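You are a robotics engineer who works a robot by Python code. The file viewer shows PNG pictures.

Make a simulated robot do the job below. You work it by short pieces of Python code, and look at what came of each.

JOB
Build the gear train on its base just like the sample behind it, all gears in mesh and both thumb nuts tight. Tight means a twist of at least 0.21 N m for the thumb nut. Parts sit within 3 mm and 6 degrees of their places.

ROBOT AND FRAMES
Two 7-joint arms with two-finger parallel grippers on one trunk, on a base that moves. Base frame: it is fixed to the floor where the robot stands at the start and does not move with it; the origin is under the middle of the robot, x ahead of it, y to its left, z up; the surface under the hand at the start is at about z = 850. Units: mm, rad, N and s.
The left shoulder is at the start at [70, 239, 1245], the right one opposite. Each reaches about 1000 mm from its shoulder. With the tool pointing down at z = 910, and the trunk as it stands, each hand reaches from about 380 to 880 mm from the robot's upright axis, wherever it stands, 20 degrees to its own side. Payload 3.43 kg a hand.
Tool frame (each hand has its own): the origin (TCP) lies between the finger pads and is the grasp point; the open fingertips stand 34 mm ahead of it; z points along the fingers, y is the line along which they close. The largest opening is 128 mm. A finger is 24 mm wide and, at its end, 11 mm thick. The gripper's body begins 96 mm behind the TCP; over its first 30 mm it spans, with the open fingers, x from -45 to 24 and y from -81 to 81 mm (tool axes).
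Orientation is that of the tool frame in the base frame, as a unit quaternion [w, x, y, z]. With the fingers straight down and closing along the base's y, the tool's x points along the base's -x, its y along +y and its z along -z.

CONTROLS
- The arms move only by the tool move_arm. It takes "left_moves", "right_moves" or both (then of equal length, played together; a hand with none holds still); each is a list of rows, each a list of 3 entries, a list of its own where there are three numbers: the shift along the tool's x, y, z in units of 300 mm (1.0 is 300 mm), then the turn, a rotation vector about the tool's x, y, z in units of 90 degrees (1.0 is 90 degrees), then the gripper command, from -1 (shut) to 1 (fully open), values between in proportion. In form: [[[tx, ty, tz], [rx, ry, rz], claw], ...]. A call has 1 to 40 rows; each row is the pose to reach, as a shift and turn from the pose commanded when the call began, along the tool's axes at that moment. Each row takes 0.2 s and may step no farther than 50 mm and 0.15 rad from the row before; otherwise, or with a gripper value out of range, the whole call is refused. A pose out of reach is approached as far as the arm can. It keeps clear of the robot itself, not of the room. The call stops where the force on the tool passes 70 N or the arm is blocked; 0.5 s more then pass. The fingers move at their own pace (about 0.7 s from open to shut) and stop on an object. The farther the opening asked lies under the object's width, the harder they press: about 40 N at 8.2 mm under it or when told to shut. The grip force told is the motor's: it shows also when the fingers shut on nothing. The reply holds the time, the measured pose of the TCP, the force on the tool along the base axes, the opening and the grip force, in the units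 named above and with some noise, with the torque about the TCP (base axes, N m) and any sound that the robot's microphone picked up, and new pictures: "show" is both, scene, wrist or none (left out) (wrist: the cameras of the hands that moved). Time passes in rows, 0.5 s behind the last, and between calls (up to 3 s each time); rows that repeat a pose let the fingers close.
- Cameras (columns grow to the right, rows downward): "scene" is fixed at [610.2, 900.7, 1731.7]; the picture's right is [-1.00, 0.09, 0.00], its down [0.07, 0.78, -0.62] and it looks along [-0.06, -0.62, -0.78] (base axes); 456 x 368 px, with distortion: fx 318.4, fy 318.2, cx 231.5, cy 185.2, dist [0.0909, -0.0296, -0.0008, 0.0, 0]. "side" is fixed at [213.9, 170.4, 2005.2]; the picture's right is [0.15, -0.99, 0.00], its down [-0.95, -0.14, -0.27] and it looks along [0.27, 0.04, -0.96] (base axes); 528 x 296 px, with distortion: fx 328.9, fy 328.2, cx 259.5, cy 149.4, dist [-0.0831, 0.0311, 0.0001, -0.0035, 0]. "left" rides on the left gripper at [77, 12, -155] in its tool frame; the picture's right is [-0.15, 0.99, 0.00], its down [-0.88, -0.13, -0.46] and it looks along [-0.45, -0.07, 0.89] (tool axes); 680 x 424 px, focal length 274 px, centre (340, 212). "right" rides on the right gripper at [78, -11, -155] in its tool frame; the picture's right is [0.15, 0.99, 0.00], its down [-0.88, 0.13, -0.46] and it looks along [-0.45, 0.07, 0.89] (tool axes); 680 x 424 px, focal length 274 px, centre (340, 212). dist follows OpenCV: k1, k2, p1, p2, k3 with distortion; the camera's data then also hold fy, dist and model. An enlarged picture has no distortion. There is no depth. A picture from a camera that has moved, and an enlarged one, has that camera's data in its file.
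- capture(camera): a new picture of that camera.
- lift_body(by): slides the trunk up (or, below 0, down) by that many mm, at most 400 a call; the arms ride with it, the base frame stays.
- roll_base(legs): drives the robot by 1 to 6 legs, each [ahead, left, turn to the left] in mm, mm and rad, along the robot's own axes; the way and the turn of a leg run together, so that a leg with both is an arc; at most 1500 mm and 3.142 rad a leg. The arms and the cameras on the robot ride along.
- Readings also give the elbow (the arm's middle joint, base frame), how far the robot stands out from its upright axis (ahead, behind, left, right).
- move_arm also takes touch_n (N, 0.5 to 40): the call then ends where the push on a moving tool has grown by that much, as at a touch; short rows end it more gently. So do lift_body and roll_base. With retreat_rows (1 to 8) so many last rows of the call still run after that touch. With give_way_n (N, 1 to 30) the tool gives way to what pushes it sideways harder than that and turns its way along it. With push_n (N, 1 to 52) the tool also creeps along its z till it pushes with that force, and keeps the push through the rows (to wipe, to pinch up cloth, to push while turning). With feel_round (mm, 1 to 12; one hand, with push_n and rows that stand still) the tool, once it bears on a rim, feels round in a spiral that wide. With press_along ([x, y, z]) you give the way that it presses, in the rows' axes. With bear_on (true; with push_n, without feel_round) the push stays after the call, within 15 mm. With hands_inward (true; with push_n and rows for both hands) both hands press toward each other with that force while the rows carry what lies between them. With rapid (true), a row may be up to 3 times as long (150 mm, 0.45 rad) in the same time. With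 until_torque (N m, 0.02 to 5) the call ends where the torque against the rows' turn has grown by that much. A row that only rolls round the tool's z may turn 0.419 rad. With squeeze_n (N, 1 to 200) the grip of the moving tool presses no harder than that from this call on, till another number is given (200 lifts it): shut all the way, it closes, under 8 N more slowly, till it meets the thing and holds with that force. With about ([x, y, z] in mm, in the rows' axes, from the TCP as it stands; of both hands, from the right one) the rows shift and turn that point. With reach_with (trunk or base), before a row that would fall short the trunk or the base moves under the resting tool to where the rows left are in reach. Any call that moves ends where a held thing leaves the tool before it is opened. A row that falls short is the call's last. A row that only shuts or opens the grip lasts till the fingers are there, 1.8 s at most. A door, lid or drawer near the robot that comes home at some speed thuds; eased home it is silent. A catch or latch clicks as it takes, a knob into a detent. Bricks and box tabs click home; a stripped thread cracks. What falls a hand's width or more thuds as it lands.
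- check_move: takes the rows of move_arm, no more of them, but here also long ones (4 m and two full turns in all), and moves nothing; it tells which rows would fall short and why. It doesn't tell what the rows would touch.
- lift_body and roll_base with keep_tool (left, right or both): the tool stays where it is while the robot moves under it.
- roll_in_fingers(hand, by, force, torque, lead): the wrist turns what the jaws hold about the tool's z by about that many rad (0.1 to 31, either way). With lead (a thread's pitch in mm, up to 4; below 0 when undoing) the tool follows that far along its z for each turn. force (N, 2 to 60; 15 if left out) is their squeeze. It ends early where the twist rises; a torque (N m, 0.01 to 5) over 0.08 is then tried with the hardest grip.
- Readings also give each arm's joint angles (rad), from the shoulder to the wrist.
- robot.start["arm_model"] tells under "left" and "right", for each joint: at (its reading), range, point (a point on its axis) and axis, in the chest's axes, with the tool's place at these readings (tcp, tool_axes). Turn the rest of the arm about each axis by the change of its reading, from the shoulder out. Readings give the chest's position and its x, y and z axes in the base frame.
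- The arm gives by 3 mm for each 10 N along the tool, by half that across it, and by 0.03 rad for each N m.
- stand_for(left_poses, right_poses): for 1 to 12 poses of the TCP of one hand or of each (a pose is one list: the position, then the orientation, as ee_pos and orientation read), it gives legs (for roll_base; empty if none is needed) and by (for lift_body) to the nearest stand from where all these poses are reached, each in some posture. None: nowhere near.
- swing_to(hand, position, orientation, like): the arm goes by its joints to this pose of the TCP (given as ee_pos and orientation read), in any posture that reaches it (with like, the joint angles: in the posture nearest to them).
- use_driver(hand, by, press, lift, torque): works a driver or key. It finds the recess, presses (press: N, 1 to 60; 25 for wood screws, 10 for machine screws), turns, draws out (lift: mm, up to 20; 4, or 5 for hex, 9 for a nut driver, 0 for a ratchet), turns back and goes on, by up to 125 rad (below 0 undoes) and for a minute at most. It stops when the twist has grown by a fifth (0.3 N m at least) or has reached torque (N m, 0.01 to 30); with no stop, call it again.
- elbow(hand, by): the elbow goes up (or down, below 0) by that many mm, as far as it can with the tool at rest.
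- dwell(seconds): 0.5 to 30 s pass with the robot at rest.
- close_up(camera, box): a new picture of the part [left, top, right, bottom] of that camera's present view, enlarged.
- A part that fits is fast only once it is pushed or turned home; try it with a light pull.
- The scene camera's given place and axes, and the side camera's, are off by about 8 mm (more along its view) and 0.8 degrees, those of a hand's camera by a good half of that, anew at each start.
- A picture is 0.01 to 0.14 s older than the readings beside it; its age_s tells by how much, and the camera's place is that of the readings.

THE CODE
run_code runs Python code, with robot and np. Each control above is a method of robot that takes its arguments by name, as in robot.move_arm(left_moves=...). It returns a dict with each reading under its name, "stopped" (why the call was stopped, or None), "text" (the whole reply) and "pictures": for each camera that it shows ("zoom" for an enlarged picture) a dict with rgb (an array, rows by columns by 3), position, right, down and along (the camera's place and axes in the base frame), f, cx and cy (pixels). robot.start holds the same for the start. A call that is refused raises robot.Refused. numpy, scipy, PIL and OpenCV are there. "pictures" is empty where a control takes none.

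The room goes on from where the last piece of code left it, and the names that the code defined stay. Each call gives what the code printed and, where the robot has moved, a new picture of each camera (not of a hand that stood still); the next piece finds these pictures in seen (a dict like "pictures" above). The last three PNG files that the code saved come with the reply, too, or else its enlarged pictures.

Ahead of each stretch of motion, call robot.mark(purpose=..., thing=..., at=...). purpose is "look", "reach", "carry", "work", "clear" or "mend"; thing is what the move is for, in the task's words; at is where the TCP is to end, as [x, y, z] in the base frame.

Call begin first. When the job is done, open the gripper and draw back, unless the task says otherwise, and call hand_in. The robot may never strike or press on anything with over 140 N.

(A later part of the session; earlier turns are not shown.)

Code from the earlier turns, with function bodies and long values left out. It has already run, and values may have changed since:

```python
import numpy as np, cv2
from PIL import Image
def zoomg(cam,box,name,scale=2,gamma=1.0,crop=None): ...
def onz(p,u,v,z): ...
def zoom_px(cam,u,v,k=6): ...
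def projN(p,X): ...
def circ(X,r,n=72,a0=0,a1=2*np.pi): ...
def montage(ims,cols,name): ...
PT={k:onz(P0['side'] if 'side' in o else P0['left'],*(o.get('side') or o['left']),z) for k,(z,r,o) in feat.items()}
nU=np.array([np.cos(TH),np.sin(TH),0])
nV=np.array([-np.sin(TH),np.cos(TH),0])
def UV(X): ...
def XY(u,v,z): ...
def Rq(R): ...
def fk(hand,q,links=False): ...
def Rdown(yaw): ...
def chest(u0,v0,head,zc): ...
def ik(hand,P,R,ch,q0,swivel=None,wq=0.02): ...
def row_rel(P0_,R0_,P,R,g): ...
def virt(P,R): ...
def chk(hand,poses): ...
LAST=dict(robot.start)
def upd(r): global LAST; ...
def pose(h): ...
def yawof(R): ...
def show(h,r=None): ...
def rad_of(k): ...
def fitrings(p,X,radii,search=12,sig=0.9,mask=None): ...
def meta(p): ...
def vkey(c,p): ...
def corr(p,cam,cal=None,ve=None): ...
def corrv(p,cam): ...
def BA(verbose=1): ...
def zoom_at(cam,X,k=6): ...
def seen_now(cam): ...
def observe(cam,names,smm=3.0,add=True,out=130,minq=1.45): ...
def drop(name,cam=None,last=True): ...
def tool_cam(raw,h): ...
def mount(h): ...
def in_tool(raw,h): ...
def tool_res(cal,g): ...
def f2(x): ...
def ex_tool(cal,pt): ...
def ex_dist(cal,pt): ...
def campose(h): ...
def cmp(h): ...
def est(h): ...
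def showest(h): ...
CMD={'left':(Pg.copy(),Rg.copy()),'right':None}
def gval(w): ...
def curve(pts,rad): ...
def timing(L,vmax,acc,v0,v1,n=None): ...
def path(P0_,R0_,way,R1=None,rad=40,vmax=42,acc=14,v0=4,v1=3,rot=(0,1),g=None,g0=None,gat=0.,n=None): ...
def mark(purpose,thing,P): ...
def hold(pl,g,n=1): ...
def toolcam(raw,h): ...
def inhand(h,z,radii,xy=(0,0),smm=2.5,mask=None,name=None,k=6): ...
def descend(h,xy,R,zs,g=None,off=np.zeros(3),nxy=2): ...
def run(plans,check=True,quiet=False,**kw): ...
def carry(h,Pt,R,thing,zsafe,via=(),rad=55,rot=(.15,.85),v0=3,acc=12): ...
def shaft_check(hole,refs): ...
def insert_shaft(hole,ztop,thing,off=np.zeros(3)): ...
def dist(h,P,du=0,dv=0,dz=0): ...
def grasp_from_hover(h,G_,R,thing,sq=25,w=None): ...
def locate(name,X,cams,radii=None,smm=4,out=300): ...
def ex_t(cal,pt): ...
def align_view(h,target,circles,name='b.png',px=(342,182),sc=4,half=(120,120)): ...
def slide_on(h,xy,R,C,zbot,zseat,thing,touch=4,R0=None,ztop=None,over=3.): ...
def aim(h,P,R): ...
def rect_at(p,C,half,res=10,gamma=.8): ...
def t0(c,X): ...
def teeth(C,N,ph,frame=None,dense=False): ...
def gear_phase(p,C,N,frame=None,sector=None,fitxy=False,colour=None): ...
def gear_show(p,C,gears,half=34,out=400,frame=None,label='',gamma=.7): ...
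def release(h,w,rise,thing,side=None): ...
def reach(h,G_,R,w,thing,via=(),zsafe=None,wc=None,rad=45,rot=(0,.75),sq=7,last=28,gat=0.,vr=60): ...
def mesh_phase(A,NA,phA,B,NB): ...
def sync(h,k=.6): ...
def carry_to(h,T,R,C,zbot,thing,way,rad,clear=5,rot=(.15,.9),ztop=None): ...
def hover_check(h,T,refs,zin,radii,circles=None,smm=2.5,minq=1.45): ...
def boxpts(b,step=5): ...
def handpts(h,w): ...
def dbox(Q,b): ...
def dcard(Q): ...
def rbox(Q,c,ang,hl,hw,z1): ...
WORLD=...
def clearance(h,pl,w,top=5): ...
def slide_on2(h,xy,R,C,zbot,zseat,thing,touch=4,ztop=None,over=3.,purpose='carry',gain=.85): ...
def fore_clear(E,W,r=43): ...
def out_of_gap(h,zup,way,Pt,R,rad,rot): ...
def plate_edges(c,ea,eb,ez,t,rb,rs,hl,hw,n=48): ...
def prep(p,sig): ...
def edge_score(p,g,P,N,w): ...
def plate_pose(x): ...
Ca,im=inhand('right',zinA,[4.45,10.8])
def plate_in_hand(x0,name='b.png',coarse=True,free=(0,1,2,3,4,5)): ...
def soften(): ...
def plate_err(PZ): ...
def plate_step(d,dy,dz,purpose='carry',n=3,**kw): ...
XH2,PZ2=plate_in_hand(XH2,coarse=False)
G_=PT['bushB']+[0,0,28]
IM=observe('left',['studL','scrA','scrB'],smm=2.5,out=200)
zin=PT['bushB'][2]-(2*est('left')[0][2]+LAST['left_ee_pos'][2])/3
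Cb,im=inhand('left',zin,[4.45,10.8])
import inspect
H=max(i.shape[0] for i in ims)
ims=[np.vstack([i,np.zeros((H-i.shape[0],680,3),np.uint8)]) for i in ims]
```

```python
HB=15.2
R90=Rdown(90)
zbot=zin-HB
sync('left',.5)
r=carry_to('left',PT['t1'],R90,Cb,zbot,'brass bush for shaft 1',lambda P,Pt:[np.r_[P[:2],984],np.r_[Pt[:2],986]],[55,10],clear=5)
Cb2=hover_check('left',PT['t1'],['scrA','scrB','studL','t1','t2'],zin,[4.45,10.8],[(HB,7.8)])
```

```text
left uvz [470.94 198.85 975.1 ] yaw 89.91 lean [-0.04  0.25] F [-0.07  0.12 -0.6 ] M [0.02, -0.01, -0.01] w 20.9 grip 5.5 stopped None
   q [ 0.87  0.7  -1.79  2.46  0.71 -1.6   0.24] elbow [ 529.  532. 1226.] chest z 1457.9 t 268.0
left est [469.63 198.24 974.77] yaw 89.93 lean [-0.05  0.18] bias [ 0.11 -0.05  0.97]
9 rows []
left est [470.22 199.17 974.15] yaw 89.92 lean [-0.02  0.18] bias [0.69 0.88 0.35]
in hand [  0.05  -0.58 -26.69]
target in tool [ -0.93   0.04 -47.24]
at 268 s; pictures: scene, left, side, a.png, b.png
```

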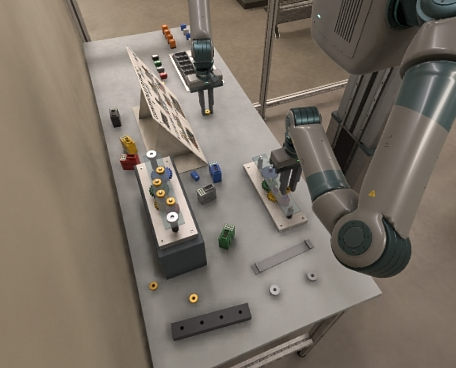

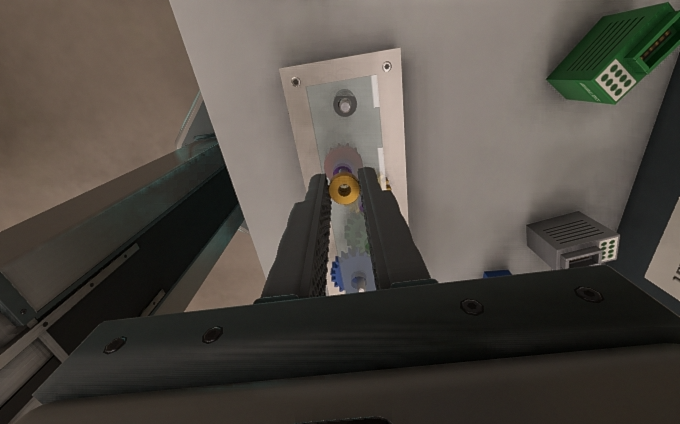

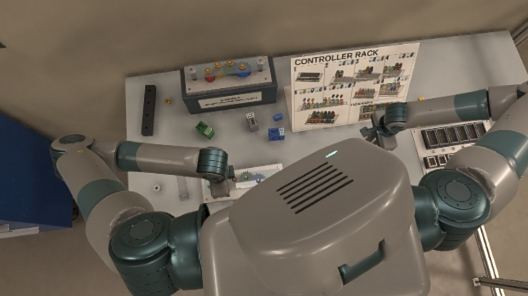

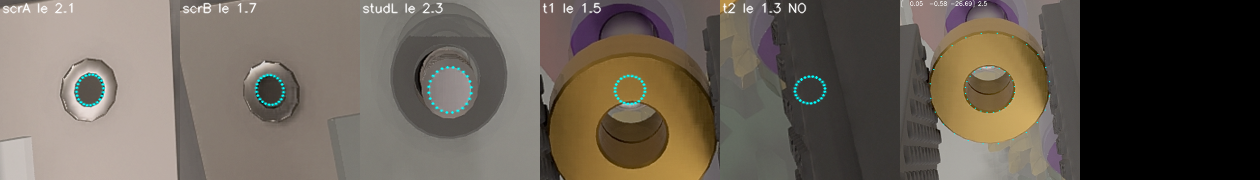

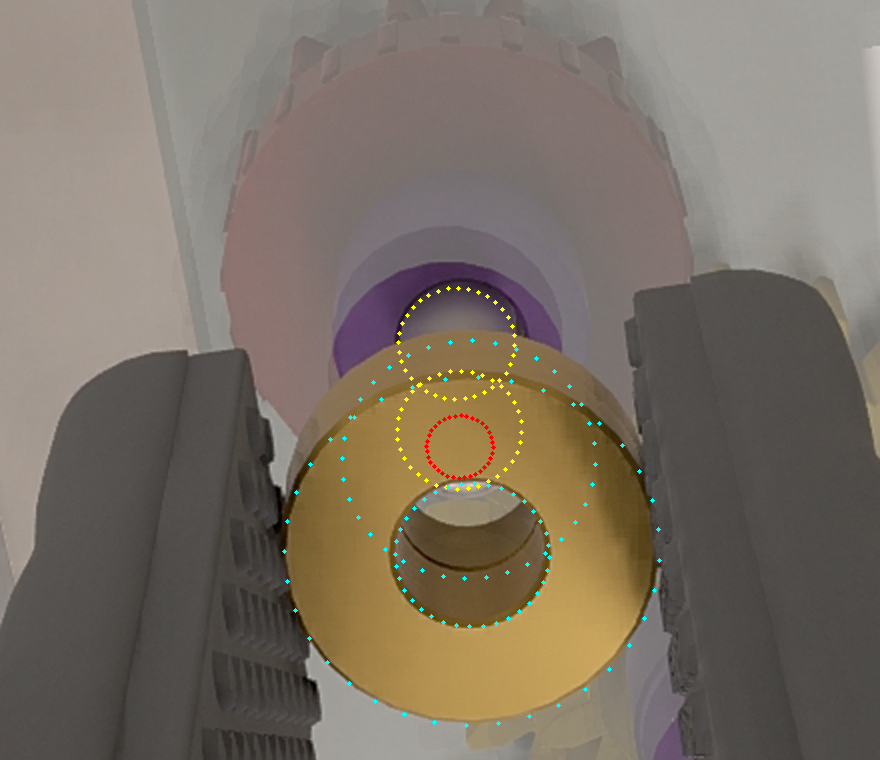

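```python
drop('t1','left'); BA(0); showest('left')
ZB=PT['h2'][2]; print(ZB,UV(PT['t1']))
off=XY(-0.45,0.35,0)-XY(0,0,0)
tgt=(PT['t1']+PT['h1']+off)/2
e=slide_on2('left',tgt,R90,Cb2,zbot,ZB+53-HB,'brass bush on shaft 1',touch=4,over=2.)
```

```text
left est [470.32 199.14 974.58] yaw 89.98 lean [-0.04  0.18] bias [0.8  0.85 0.78]
869.4943418114457 [470.13 198.37 926.93]
side error [-0.94 -0.78]
left uvz [469.78 197.42 949.8 ] yaw 89.91 lean [-0.11  0.34] F [-0.4   0.75 -1.  ] M [0.0, 0.02, -0.02] w 20.9 grip 5.6 stopped stopped in row 11 (left hand): the force on the tool changed by as much as was asked; the commanded pose now lies on the row's line, as far along as the tool got
   q [ 0.83  0.7  -1.81  2.4   0.67 -1.56  0.22] elbow [ 523.  527. 1218.] chest z 1457.9 t 270.7
left est [468.05 197.07 950.21] yaw 89.93 lean [-0.01  0.29] bias [-0.67 -0.55  0.2 ]
11 rows []
seat error 0.8
at 271 s; pictures: scene, left, side
```

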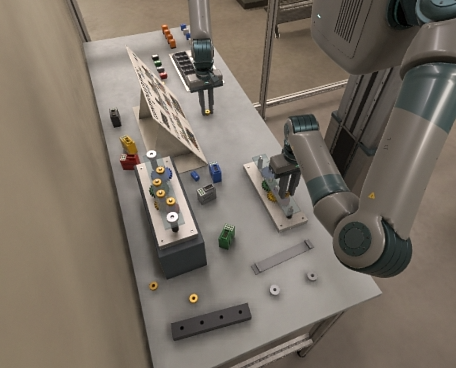

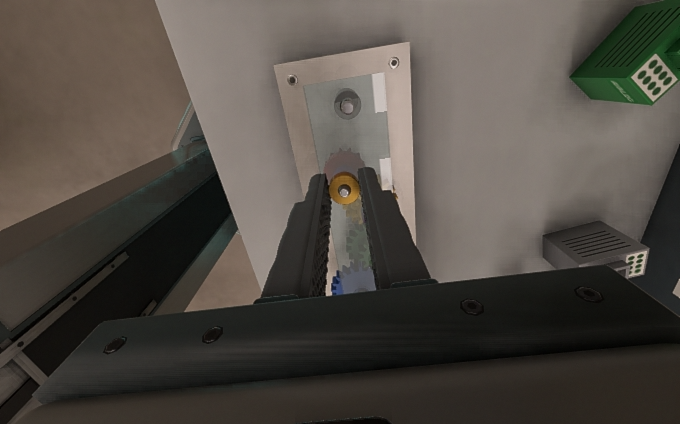

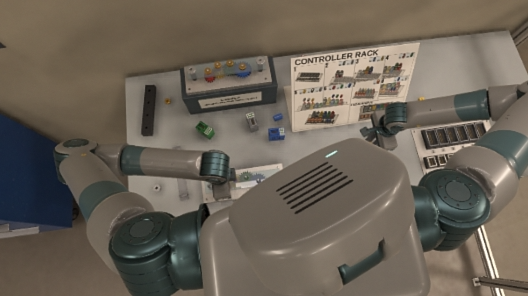

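```python
IM=observe('left',['scrA','scrB','studL','t1'],smm=2.5,out=180); BA(0); showest('left')
C,im=inhand('left',zin,[10.8]); print(C)
montage(IM+[cv2.resize(im,(180,180))],5,'a.png')
p=zoom_px('left',342,180); Image.fromarray(cv2.resize((255*(p['rgb']/255.)**.7).astype(np.uint8),None,fx=1.5,fy=1.5,interpolation=cv2.INTER_CUBIC)).save('b.png')
p=zoom_at('scene',PT['t1']); Image.fromarray(cv2.resize((255*(p['rgb']/255.)**.7).astype(np.uint8),None,fx=2,fy=2,interpolation=cv2.INTER_CUBIC)).save('c.png')
```

```text
left est [468.99 197.45 949.4 ] yaw 90.07 lean [-0.    0.26] bias [ 0.27 -0.17 -0.6 ]
[  0.08  -0.64 -26.69]
at 271 s; pictures: a.png, b.png, c.png
```

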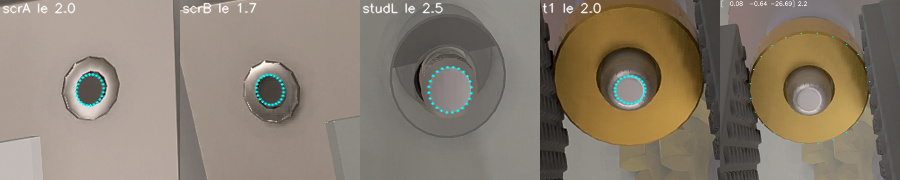

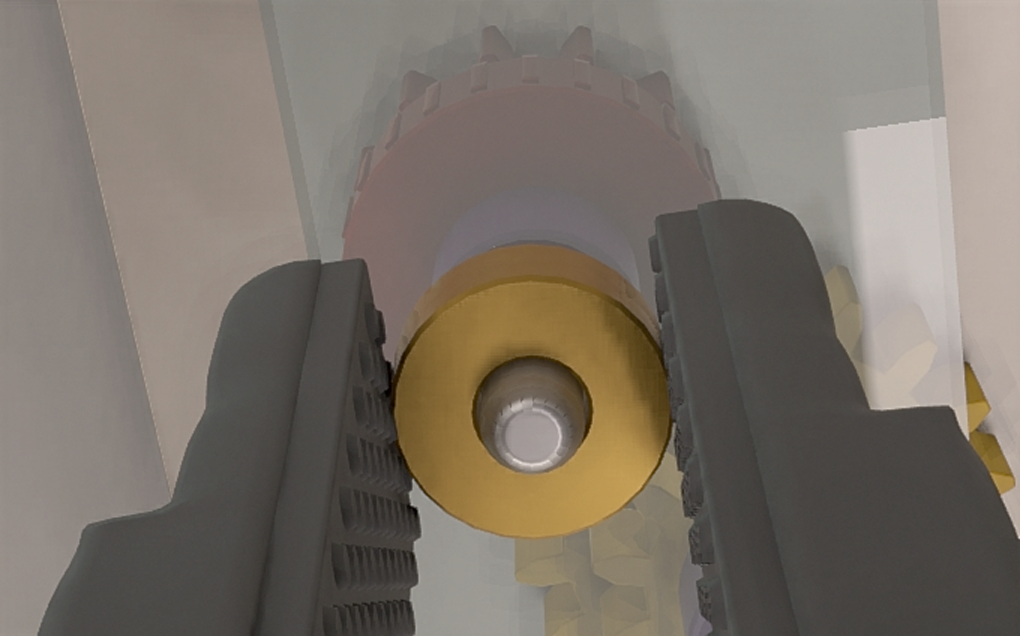

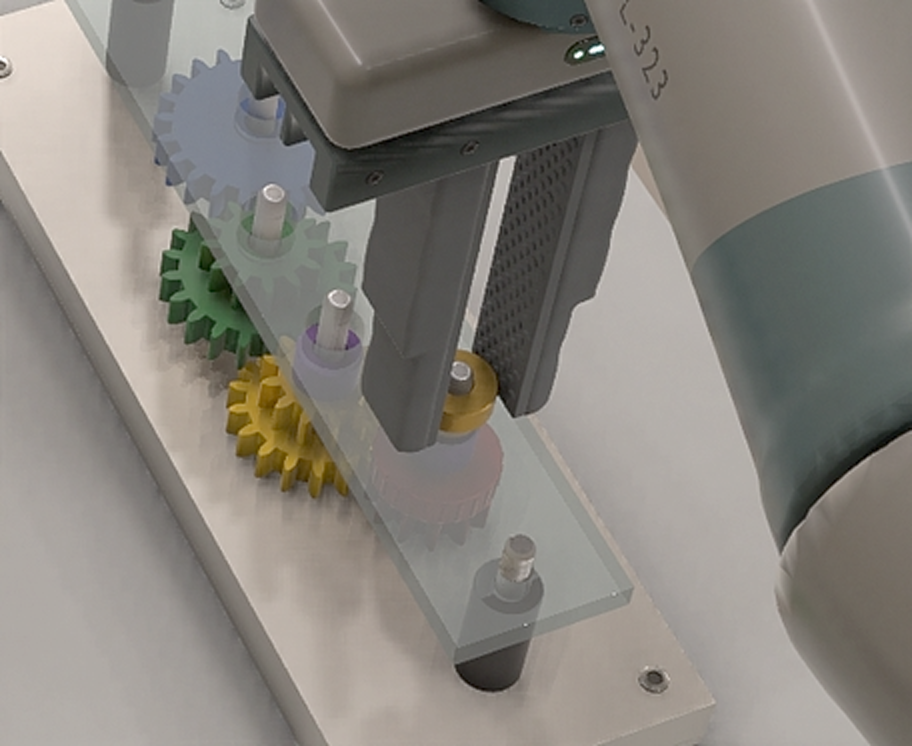

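```python
soften()
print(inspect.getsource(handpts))
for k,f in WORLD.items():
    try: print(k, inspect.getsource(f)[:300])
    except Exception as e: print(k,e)
G=PT['bushC']+[0,0,28]
for yaw in [60,75,90,105,120,150,180]:
    print('C',yaw,clearance('left',[(G,Rdown(yaw))],34,3))
G=PT['bushD']+[0,0,28]
for yaw in [90,105,120,135,150,165,180,195]:
    print('D',yaw,clearance('left',[(G,Rdown(yaw))],34,4))
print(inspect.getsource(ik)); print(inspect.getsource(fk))
```

```text
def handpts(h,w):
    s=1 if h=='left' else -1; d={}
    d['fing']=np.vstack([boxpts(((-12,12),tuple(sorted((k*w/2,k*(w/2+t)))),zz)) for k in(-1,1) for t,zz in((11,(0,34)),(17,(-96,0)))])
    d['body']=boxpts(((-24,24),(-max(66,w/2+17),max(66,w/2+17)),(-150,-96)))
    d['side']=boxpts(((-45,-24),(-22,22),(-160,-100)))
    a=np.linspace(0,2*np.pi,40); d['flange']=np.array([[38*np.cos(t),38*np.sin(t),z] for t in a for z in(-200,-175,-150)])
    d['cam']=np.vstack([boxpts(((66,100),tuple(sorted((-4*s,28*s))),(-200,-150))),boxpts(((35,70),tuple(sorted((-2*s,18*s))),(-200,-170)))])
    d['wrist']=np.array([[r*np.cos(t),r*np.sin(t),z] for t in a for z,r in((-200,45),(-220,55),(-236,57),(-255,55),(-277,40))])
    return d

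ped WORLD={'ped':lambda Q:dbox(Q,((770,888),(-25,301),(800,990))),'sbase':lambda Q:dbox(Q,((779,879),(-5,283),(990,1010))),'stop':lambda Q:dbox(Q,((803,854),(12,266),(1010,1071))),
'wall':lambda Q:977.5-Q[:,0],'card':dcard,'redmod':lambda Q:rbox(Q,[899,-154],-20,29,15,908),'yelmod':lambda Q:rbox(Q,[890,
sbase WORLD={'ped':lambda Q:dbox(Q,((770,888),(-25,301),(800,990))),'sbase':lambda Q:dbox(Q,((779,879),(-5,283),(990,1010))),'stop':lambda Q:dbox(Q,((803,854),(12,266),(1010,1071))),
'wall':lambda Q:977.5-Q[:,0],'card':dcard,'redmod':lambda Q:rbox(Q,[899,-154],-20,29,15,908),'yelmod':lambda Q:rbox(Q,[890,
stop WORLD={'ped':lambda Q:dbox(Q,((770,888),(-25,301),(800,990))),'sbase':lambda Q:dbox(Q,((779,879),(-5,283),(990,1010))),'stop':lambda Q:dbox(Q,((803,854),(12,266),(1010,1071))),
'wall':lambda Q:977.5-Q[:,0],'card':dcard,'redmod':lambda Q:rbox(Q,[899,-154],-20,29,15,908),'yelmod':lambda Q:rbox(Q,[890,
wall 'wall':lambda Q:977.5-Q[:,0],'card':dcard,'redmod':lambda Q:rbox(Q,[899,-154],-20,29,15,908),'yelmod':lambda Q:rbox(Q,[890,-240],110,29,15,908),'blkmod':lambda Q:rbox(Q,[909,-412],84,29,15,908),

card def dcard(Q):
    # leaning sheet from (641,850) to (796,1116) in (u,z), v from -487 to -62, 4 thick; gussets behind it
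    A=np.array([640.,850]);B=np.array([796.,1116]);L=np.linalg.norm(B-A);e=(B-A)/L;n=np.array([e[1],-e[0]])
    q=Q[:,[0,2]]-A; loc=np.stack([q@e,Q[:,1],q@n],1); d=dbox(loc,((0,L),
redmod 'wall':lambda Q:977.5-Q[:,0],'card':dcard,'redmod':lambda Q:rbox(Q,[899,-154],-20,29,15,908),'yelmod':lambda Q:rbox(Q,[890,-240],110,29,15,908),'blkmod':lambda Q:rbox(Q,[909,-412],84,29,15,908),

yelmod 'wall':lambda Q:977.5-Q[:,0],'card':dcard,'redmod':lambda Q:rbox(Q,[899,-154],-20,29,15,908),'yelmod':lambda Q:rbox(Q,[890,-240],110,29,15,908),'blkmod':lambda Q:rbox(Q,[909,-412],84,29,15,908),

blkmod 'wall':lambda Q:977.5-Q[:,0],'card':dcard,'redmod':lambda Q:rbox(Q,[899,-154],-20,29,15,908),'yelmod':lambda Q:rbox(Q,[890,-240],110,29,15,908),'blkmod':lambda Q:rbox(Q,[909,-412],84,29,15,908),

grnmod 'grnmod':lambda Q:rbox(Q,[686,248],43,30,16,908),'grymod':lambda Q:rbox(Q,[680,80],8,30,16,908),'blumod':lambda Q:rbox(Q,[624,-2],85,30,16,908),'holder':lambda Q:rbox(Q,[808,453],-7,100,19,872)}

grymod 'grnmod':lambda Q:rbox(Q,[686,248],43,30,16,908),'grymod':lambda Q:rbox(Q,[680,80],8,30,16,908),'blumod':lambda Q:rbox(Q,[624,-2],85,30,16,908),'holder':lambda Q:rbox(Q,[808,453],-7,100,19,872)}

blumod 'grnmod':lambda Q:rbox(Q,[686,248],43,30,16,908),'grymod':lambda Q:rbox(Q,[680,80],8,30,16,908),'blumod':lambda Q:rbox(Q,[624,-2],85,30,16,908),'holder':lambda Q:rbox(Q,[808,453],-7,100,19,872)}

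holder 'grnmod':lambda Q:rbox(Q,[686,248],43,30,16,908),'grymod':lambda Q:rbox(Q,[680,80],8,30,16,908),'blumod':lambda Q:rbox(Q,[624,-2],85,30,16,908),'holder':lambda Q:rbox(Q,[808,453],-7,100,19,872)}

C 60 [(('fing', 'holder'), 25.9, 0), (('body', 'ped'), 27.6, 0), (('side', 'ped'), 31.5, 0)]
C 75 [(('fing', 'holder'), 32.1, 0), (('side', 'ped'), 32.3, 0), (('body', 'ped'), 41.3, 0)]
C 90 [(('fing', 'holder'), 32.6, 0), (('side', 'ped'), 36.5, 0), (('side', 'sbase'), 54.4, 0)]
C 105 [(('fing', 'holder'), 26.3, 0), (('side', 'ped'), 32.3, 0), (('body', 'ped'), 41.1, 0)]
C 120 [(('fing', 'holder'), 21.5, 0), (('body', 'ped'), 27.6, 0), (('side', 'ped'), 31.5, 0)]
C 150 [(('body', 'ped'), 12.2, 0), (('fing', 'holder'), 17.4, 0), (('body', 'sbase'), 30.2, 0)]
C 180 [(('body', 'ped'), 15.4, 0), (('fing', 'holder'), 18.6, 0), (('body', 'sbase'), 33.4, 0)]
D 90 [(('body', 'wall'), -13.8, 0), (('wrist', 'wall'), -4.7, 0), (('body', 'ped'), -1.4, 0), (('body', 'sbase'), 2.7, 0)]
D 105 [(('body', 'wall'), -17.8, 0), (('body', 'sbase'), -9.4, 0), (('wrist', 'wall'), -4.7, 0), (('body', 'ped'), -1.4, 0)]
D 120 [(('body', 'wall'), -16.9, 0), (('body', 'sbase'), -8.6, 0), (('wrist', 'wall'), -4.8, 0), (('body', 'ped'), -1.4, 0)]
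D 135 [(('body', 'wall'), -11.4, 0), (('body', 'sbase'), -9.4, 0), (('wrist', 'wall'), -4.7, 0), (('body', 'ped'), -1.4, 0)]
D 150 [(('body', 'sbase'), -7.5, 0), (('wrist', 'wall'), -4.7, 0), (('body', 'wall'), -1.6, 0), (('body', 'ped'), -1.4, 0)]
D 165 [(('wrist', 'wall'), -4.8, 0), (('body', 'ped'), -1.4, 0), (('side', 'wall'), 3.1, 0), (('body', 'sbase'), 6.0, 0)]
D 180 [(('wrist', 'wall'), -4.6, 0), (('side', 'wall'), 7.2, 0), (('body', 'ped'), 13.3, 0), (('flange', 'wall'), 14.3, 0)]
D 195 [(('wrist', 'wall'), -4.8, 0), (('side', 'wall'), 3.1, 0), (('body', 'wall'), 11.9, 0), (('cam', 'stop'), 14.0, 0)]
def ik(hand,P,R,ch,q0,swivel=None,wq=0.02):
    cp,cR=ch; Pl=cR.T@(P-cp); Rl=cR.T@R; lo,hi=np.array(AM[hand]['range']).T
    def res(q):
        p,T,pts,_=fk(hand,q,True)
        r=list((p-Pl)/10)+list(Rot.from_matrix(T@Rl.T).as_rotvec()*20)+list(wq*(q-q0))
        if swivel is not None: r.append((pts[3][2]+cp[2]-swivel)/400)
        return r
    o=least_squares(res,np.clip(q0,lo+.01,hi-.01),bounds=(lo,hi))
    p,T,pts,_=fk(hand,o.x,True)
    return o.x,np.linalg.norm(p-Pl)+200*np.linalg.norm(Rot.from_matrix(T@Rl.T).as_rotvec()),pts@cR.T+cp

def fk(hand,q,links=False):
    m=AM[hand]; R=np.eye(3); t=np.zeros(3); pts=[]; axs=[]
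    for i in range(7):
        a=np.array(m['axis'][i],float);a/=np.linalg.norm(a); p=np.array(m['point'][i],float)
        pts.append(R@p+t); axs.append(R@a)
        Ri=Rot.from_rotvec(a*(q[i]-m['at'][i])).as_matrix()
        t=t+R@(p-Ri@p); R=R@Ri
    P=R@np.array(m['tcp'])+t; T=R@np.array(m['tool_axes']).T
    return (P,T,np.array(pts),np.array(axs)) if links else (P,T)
at 271 s; pictures: none, as the robot has not moved
```

```python
sync('left',.5)
G=PT['bushC']+[0,0,27.5]
P,R0=CMD['left']; P1=P+[0,0,24]
via=[XY(640,378,985)]
pl=path(P1,R0,via+[np.r_[G[:2],965],G],R90,rad=[90,42],acc=10,v1=1)
print(clearance('left',pl,34,4),len(pl))
for k in ['bushA','bushB']:
    PT[k+'_old']=PT[k].copy()
release('left',34,24,'brass bush on shaft 1')
r=reach('left',G,R90,34,'brass bush for shaft 2',via=via,zsafe=965,wc=None,vr=90)
IM=observe('left',['bushC','bushD','nutB'],smm=3,out=200); BA(0); showest('left')
C,im=inhand('left',PT['bushC'][2]-est('left')[0][2],[4.45,10.8],smm=4); print(C)
montage(IM+[cv2.resize(im,(200,200))],4,'a.png')
```

```text
[(('fing', 'holder'), 32.6, 14), (('side', 'ped'), 36.5, 15), (('side', 'sbase'), 54.4, 14), (('body', 'ped'), 57.4, 15)] 16
4 rows []
left uvz [834.58 381.89 892.3 ] yaw 89.91 lean [-0.07  0.09] F [-0.37 -0.2   0.8 ] M [0.03, -0.04, 0.02] w 33.7 grip 0.0 stopped None
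   q [ 1.09  0.7  -1.66  1.25  1.32 -1.09 -0.94] elbow [ 575.  531. 1294.] chest z 1456.4 t 275.9
left est [834.56 382.82 890.95] yaw 89.94 lean [-0.05  0.12] bias [ 0.48  0.41 -1.15]
16 rows []
left est [834.43 382.41 891.01] yaw 89.96 lean [-0.02  0.09] bias [ 0.35  0.01 -1.09]
[ -0.06   0.32 -26.49]
at 276 s; pictures: scene, left, side, a.png
```

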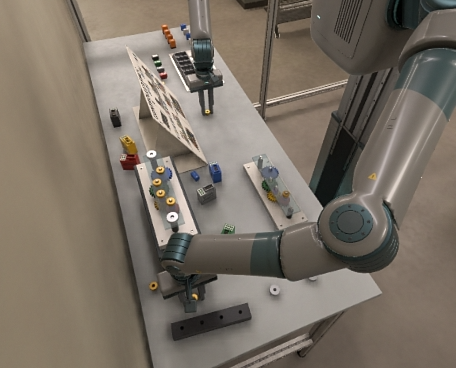

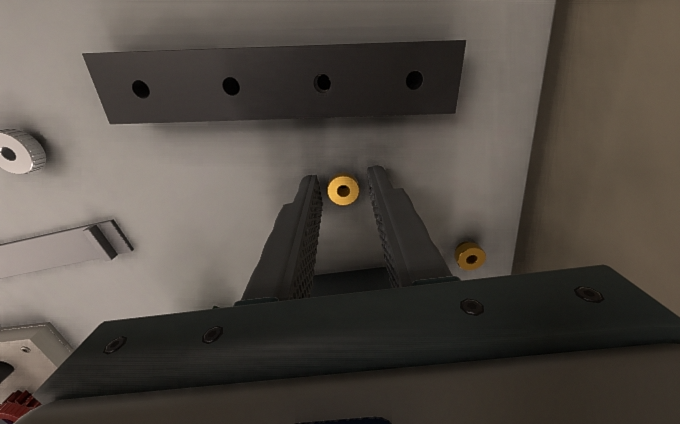

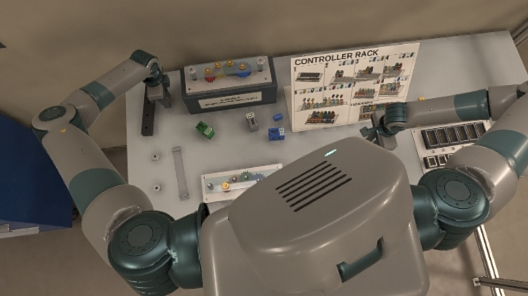

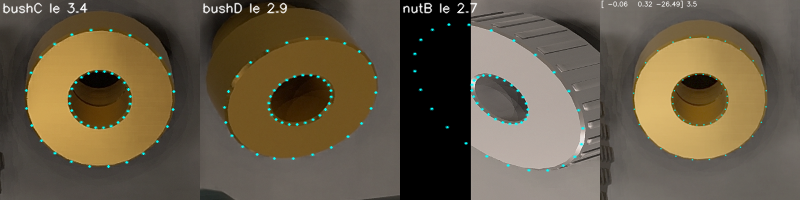

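```python
p=corrv(seen_now('left'),'left')
print('table edge',[UV(onz(p,*q,849.3)) for q in [(556,5),(535,140),(513,268)]])
P,R=CMD['left']
mark('reach','brass bush for shaft 2',P)
r=run({'left':[(P+[0,0,.6],R,gval(26)),(P+[0,0,.6],R,gval(18.5)),(P+[0,0,.6],R,gval(18.5))]},squeeze_n=7.5)
IM=observe('left',['bushD'],smm=3,out=200); BA(0); showest('left')
zinC=PT['bushC'][2]-est('left')[0][2]
Cc,im=inhand('left',zinC,[4.45,10.8]); print(Cc)
sync('right',.8)
zinA=-25.5; zbotA=zinA-HB
P,R0=CMD['right']
T4=PT['t4']
Pt=np.r_[T4[:2],T4[2]-zbotA+5]
way=lambda P,Pt:[np.r_[P[:2],975],XY(530,-180,985),np.r_[Pt[:2],986]]
pl=path(P,R0,way(P,Pt)+[Pt],R90,rad=[50,80,10],acc=10,v0=3,v1=1)
print(clearance('right',pl,22,3))
```

```text
table edge [array([968.15, 470.17, 849.3 ]), array([969.04, 393.93, 849.3 ]), array([968.54, 282.78, 849.3 ])]
left uvz [834.29 382.29 892.8 ] yaw 89.91 lean [-0.07  0.09] F [-1.04 -0.    0.5 ] M [-0.01, 0.0, 0.0] w 21.2 grip 9.8 stopped None
   q [ 1.09  0.7  -1.66  1.25  1.32 -1.09 -0.94] elbow [ 574.  528. 1294.] chest z 1456.4 t 277.5
left est [835.16 381.47 890.66] yaw 89.88 lean [-0.03  0.11] bias [ 1.08 -0.94 -2.04]
3 rows []
left est [834.71 381.72 890.25] yaw 89.88 lean [-0.06  0.12] bias [ 0.63 -0.69 -2.45]
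[ -0.12  -0.39 -25.69]
[(('fing', 'card'), 62.6, 0), (('body', 'card'), 87.4, 0), (('fing', 'blumod'), 92.8, 9)]
at 278 s; pictures: scene, left, side, 942_zoom.png, 943_zoom.png
```

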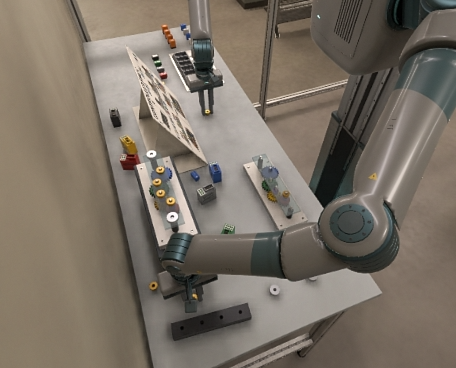

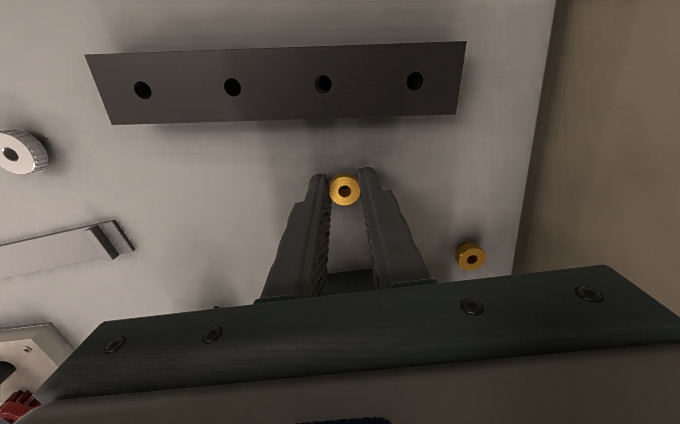

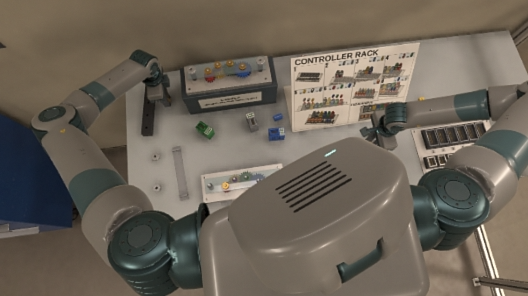

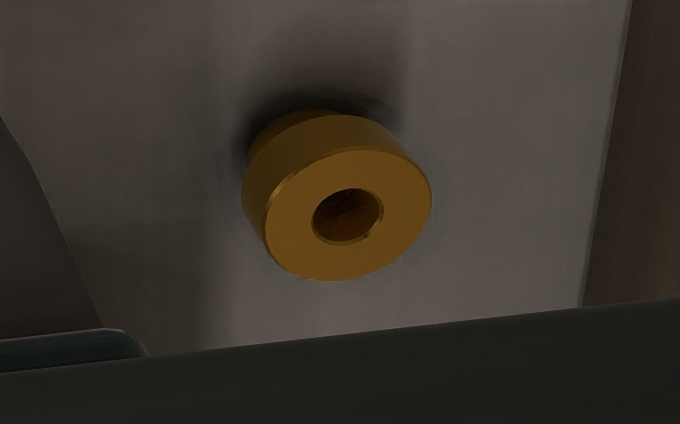

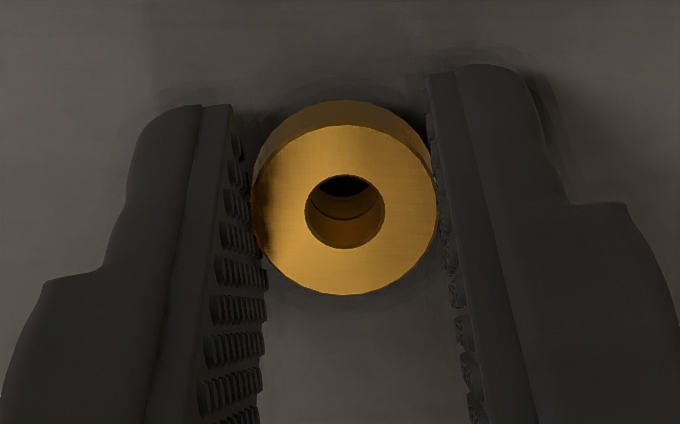

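```python
zinC=-26.4
r=carry_to('right',T4,R90,Ca,zbotA,'brass bush for shaft 4',way,[50,80,10],clear=5)
Ca2=hover_check('right',T4,['scrA','scrB','studL','t1','t2','t3'],zinA,[4.45,10.8],[(HB,7.8)])
```

```text
right uvz [474.9   87.89 971.8 ] yaw 89.66 lean [-0.23  0.12] F [-0.35  0.21 -0.4 ] M [0.01, 0.0, 0.02] w 21.4 grip 9.1 stopped None
   q [ 1.03  0.1  -1.9   2.14 -2.22  1.57  0.57] elbow [ 631. -212. 1230.] chest z 1457.6 t 281.2
right est [474.44  88.01 972.21] yaw 89.67 lean [-0.38  0.02] bias [ 2.89  0.46 -0.41]
16 rows []
right est [474.32  88.15 973.14] yaw 89.54 lean [-0.38  0.07] bias [2.77 0.59 0.52]
in hand [  0.13   0.42 -25.5 ]
target in tool [ -0.79   3.05 -46.24]
at 281 s; pictures: scene, right, side, a.png, b.png
```

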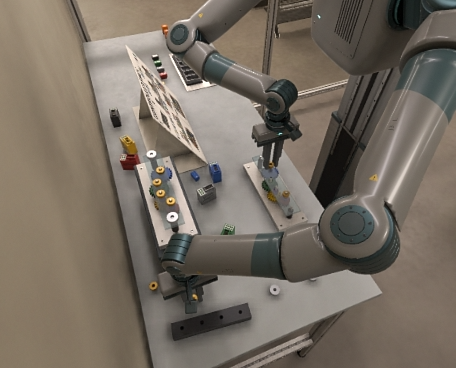

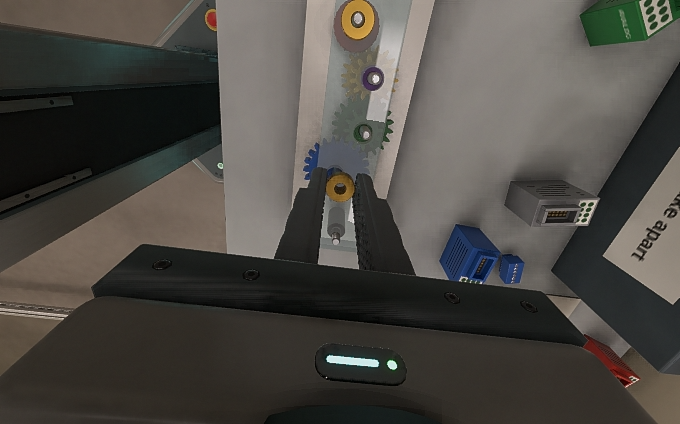

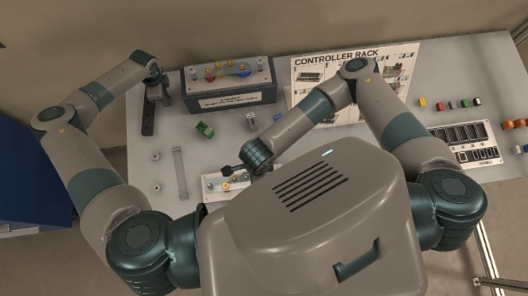

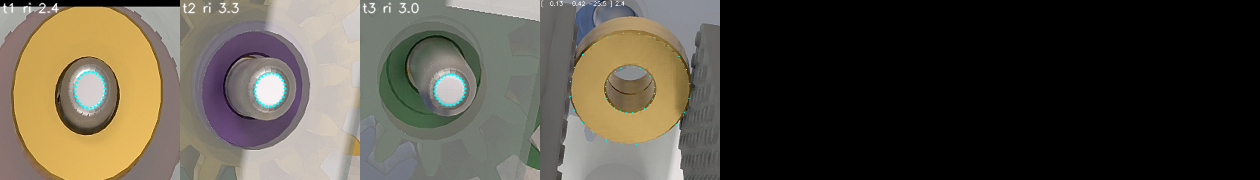

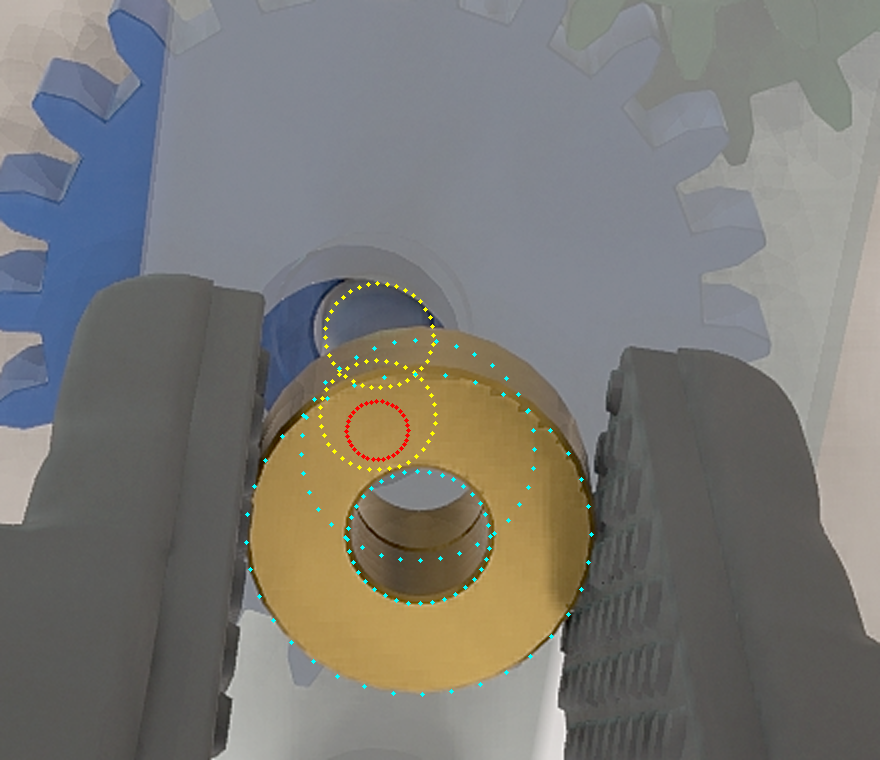

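```python
soften()
IM=observe('right',['studR'],smm=2.5,out=180); BA(0); showest('right'); montage(IM,1,'a.png')
tgt=.3*PT['t4']+.7*(PT['h4']+off); print(UV(tgt),UV(PT['t4']))
e=slide_on2('right',tgt,R90,Ca2,zbotA,ZB+53-HB,'brass bush on shaft 4',touch=4,over=2.,gain=.92)
IM=observe('right',['t1','t2','t3','studR'],smm=2.5,out=180); soften(); BA(0); showest('right')
C,im=inhand('right',zinA,[10.8]); print(C)
montage(IM+[cv2.resize(im,(180,180))],5,'a.png')
p=zoom_px('right',340,180); Image.fromarray(cv2.resize((255*(p['rgb']/255.)**.7).astype(np.uint8),None,fx=1.5,fy=1.5,interpolation=cv2.INTER_CUBIC)).save('b.png')
p=zoom_at('scene',PT['t3']); Image.fromarray(cv2.resize((255*(p['rgb']/255.)**.7).astype(np.uint8),None,fx=2,fy=2,interpolation=cv2.INTER_CUBIC)).save('c.png')
```

```text
right est [474.61  88.31 972.19] yaw 89.65 lean [-0.37  0.05] bias [ 3.06  0.76 -0.42]
[469.85  87.23 886.75] [470.95  87.44 926.94]
side error [-4.08 -1.25]
right uvz [468.13  87.93 967.4 ] yaw 89.66 lean [-0.23  0.12] F [-0.01  1.36 -1.3 ] M [0.0, -0.02, 0.01] w 21.4 grip 9.0 stopped stopped in row 7 (right hand): the force on the tool changed by as much as was asked; the commanded pose now lies on the row's line, as far along as the tool got
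   q [ 1.02  0.1  -1.92  2.15 -2.24  1.57  0.57] elbow [ 625. -211. 1222.] chest z 1457.5 t 283.0
right est [470.44  88.02 966.72] yaw 89.67 lean [-0.3   0.09] bias [ 2.64  1.62 -0.34]
11 rows []
seat error 19.1
right est [469.56  87.41 967.09] yaw 89.63 lean [-0.32  0.08] bias [1.76 1.   0.04]
[ -0.4    0.34 -25.5 ]
at 283 s; pictures: scene, right, side, a.png, b.png, c.png
```

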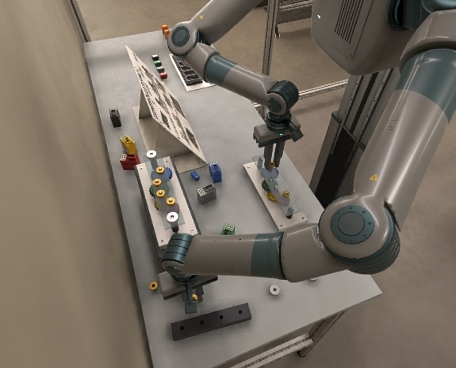

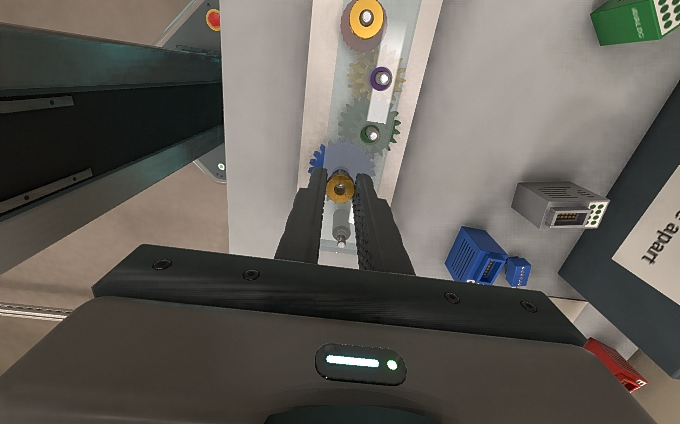

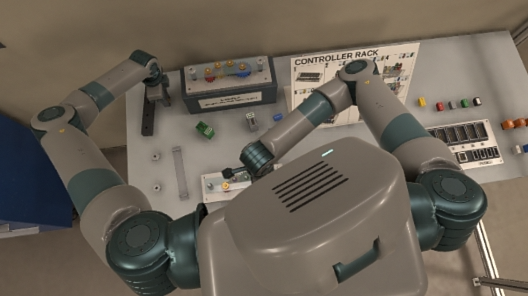

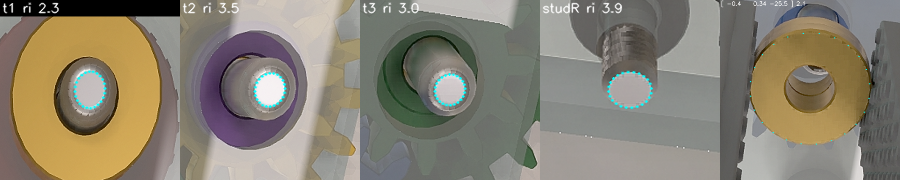

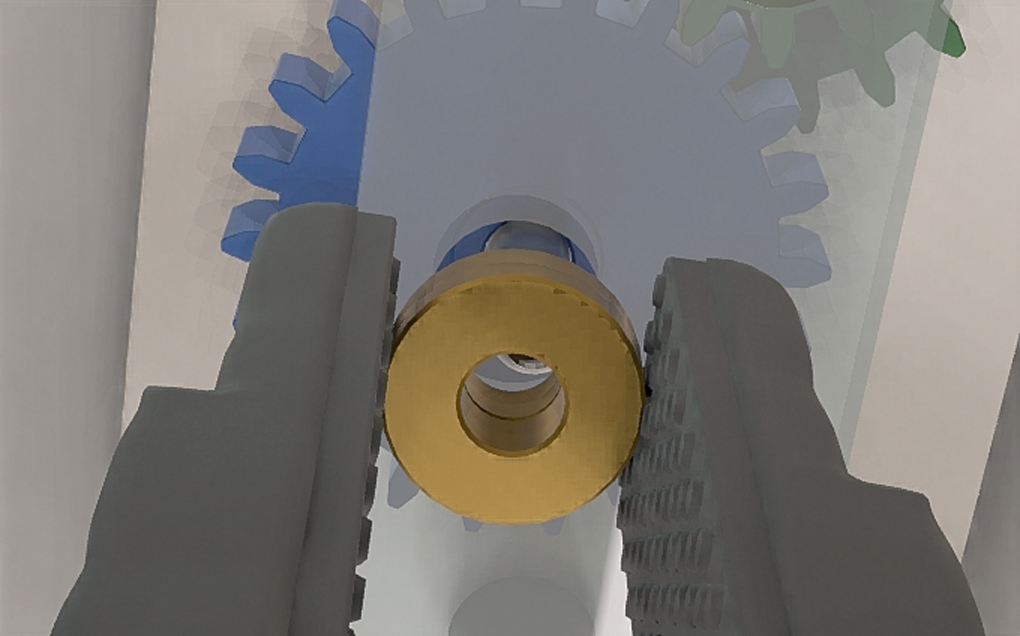

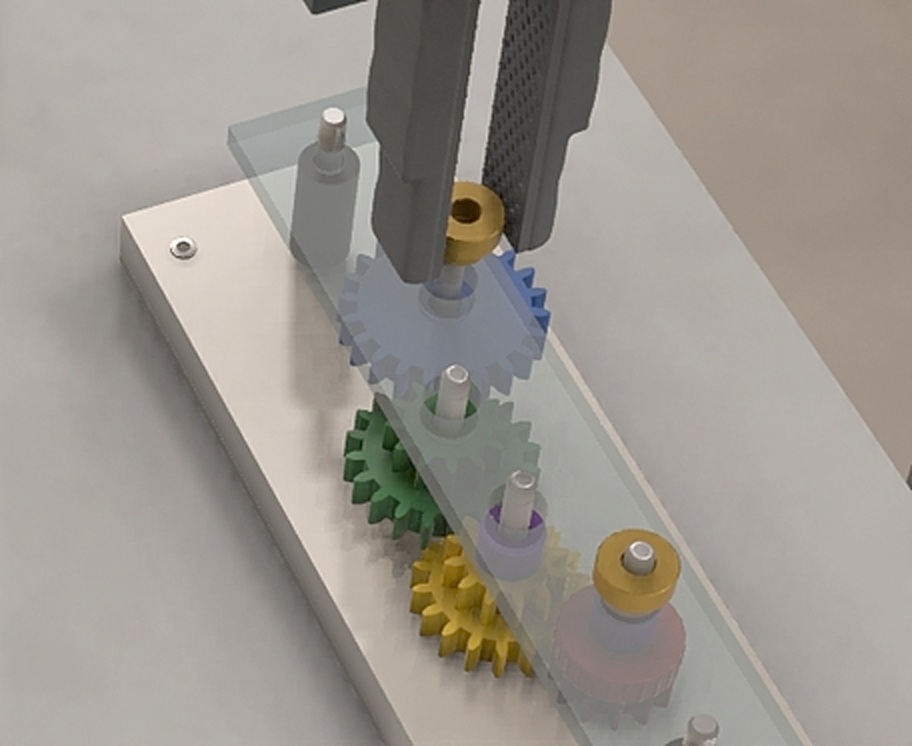

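```python
raw=zoom_px('right',340,184); p=toolcam(raw,'right'); Pe,Re=est('right'); T=(Re.T@(PT['t4']-Pe))*[1,-1,-1]; print(T)
x0,y0,sc=240,110,5
im=cv2.resize((255*(raw['rgb'][y0:y0+200,x0:x0+200]/255.)**.6).astype(np.uint8),None,fx=sc,fy=sc,interpolation=cv2.INTER_CUBIC)
Cq=np.array([-.2,.36,zinA])
for C_,r_,col in [(T,2.1,(255,0,0)),(Cq,4.45,(0,255,255)),(Cq,10.8,(0,255,255)),(Cq-[0,0,8],4.2,(0,255,0)),(Cq-[0,0,8],11,(0,255,0)),(Cq-[0,0,HB],4.2,(255,255,0))]:
    for q in (projN(p,circ(C_,r_,36))-[x0,y0])*sc: cv2.circle(im,(int(q[0]),int(q[1])),2,col,-1)
Image.fromarray(im).save('a.png')
```

```text
[ -0.01  -1.64 -40.15]
at 283 s; pictures: a.png
```

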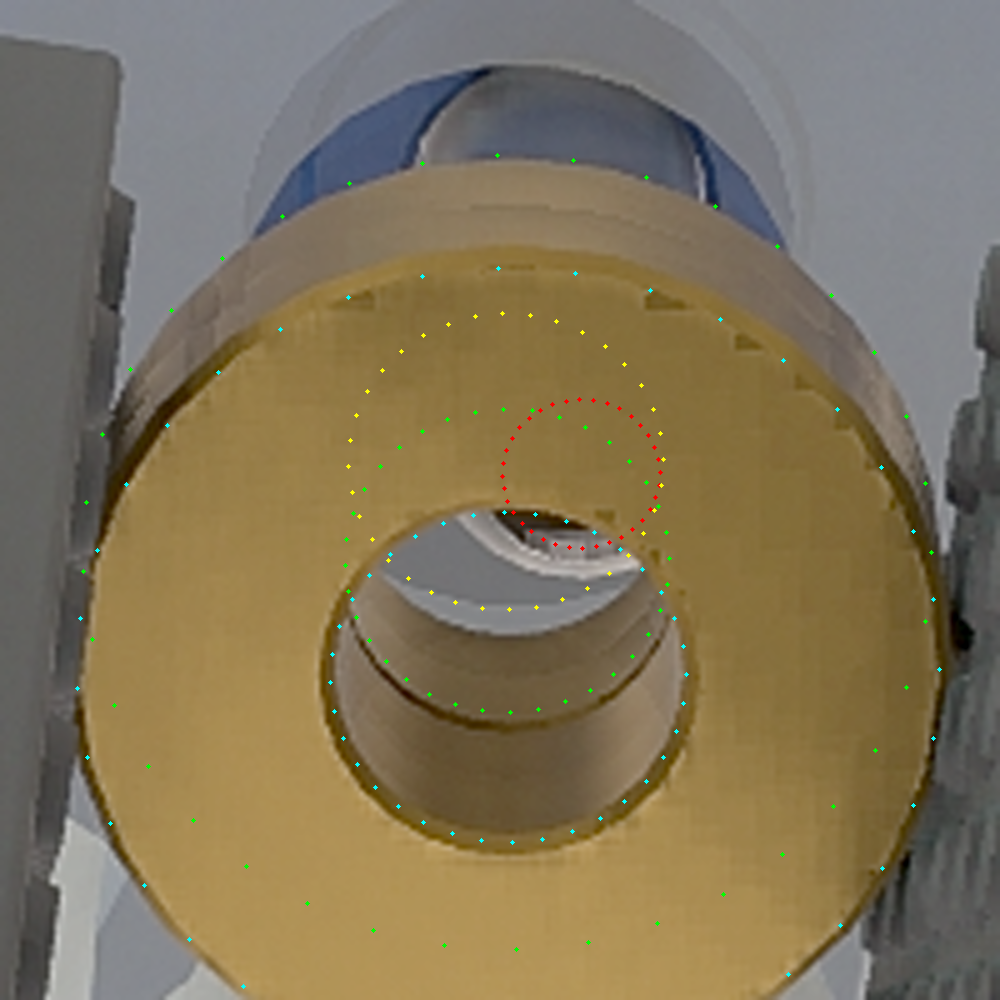

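```python
P,R=CMD['right']; Pe,_=est('right'); ze=ZB+53-zinA-Pe[2]; print(ze)
D=lambda u,v,z:u*nU+v*nV+np.array([0,0,z])
st=[(1.3,.3,.4),(1.5,.3,-.8),(1.5,.3,-3),(1.0,.2,-6),(.5,.1,-9),(.4,0,-11.5),(.4,0,-13.5),(.4,0,ze+2.5),(.4,0,ze+.8),(.4,0,ze-.5),(.4,0,ze-1.6)]
pl=[(P+D(*s),R,None) for s in st]
mark('mend','brass bush on shaft 4',P+D(.4,0,ze))
r=run({'right':pl},touch_n=5)
IM=observe('right',['t1','t2','t3','studR'],smm=2.5,out=180); soften(); BA(0); showest('right')
C,im=inhand('right',zinA,[10.8]); print(C, 'top above base',est('right')[0][2]+zinA-ZB)
montage(IM+[cv2.resize(im,(180,180))],5,'a.png')
p=zoom_px('right',340,180); Image.fromarray(cv2.resize((255*(p['rgb']/255.)**.7).astype(np.uint8),None,fx=1.5,fy=1.5,interpolation=cv2.INTER_CUBIC)).save('b.png')
p=zoom_at('scene',PT['t3']); Image.fromarray(cv2.resize((255*(p['rgb']/255.)**.7).astype(np.uint8),None,fx=2,fy=2,interpolation=cv2.INTER_CUBIC)).save('c.png')
```

```text
-19.100465216590806
right uvz [470.11  86.5  948.7 ] yaw 89.66 lean [-0.14  0.18] F [ 1.23 -0.78  4.7 ] M [-0.03, -0.13, 0.02] w 21.4 grip 8.9 stopped None
   q [ 1.    0.1  -1.94  2.11 -2.27  1.54  0.55] elbow [ 617. -216. 1216.] chest z 1457.7 t 285.4
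right est [471.34  87.54 948.72] yaw 89.76 lean [-0.16  0.18] bias [3.13 1.13 2.36]
11 rows []
right est [470.36  86.53 948.41] yaw 89.74 lean [-0.18  0.17] bias [2.16 0.12 2.05]
[ -0.38   0.33 -25.5 ] top above base 53.4138145159792
at 285 s; pictures: scene, right, side, a.png, b.png, c.png
```

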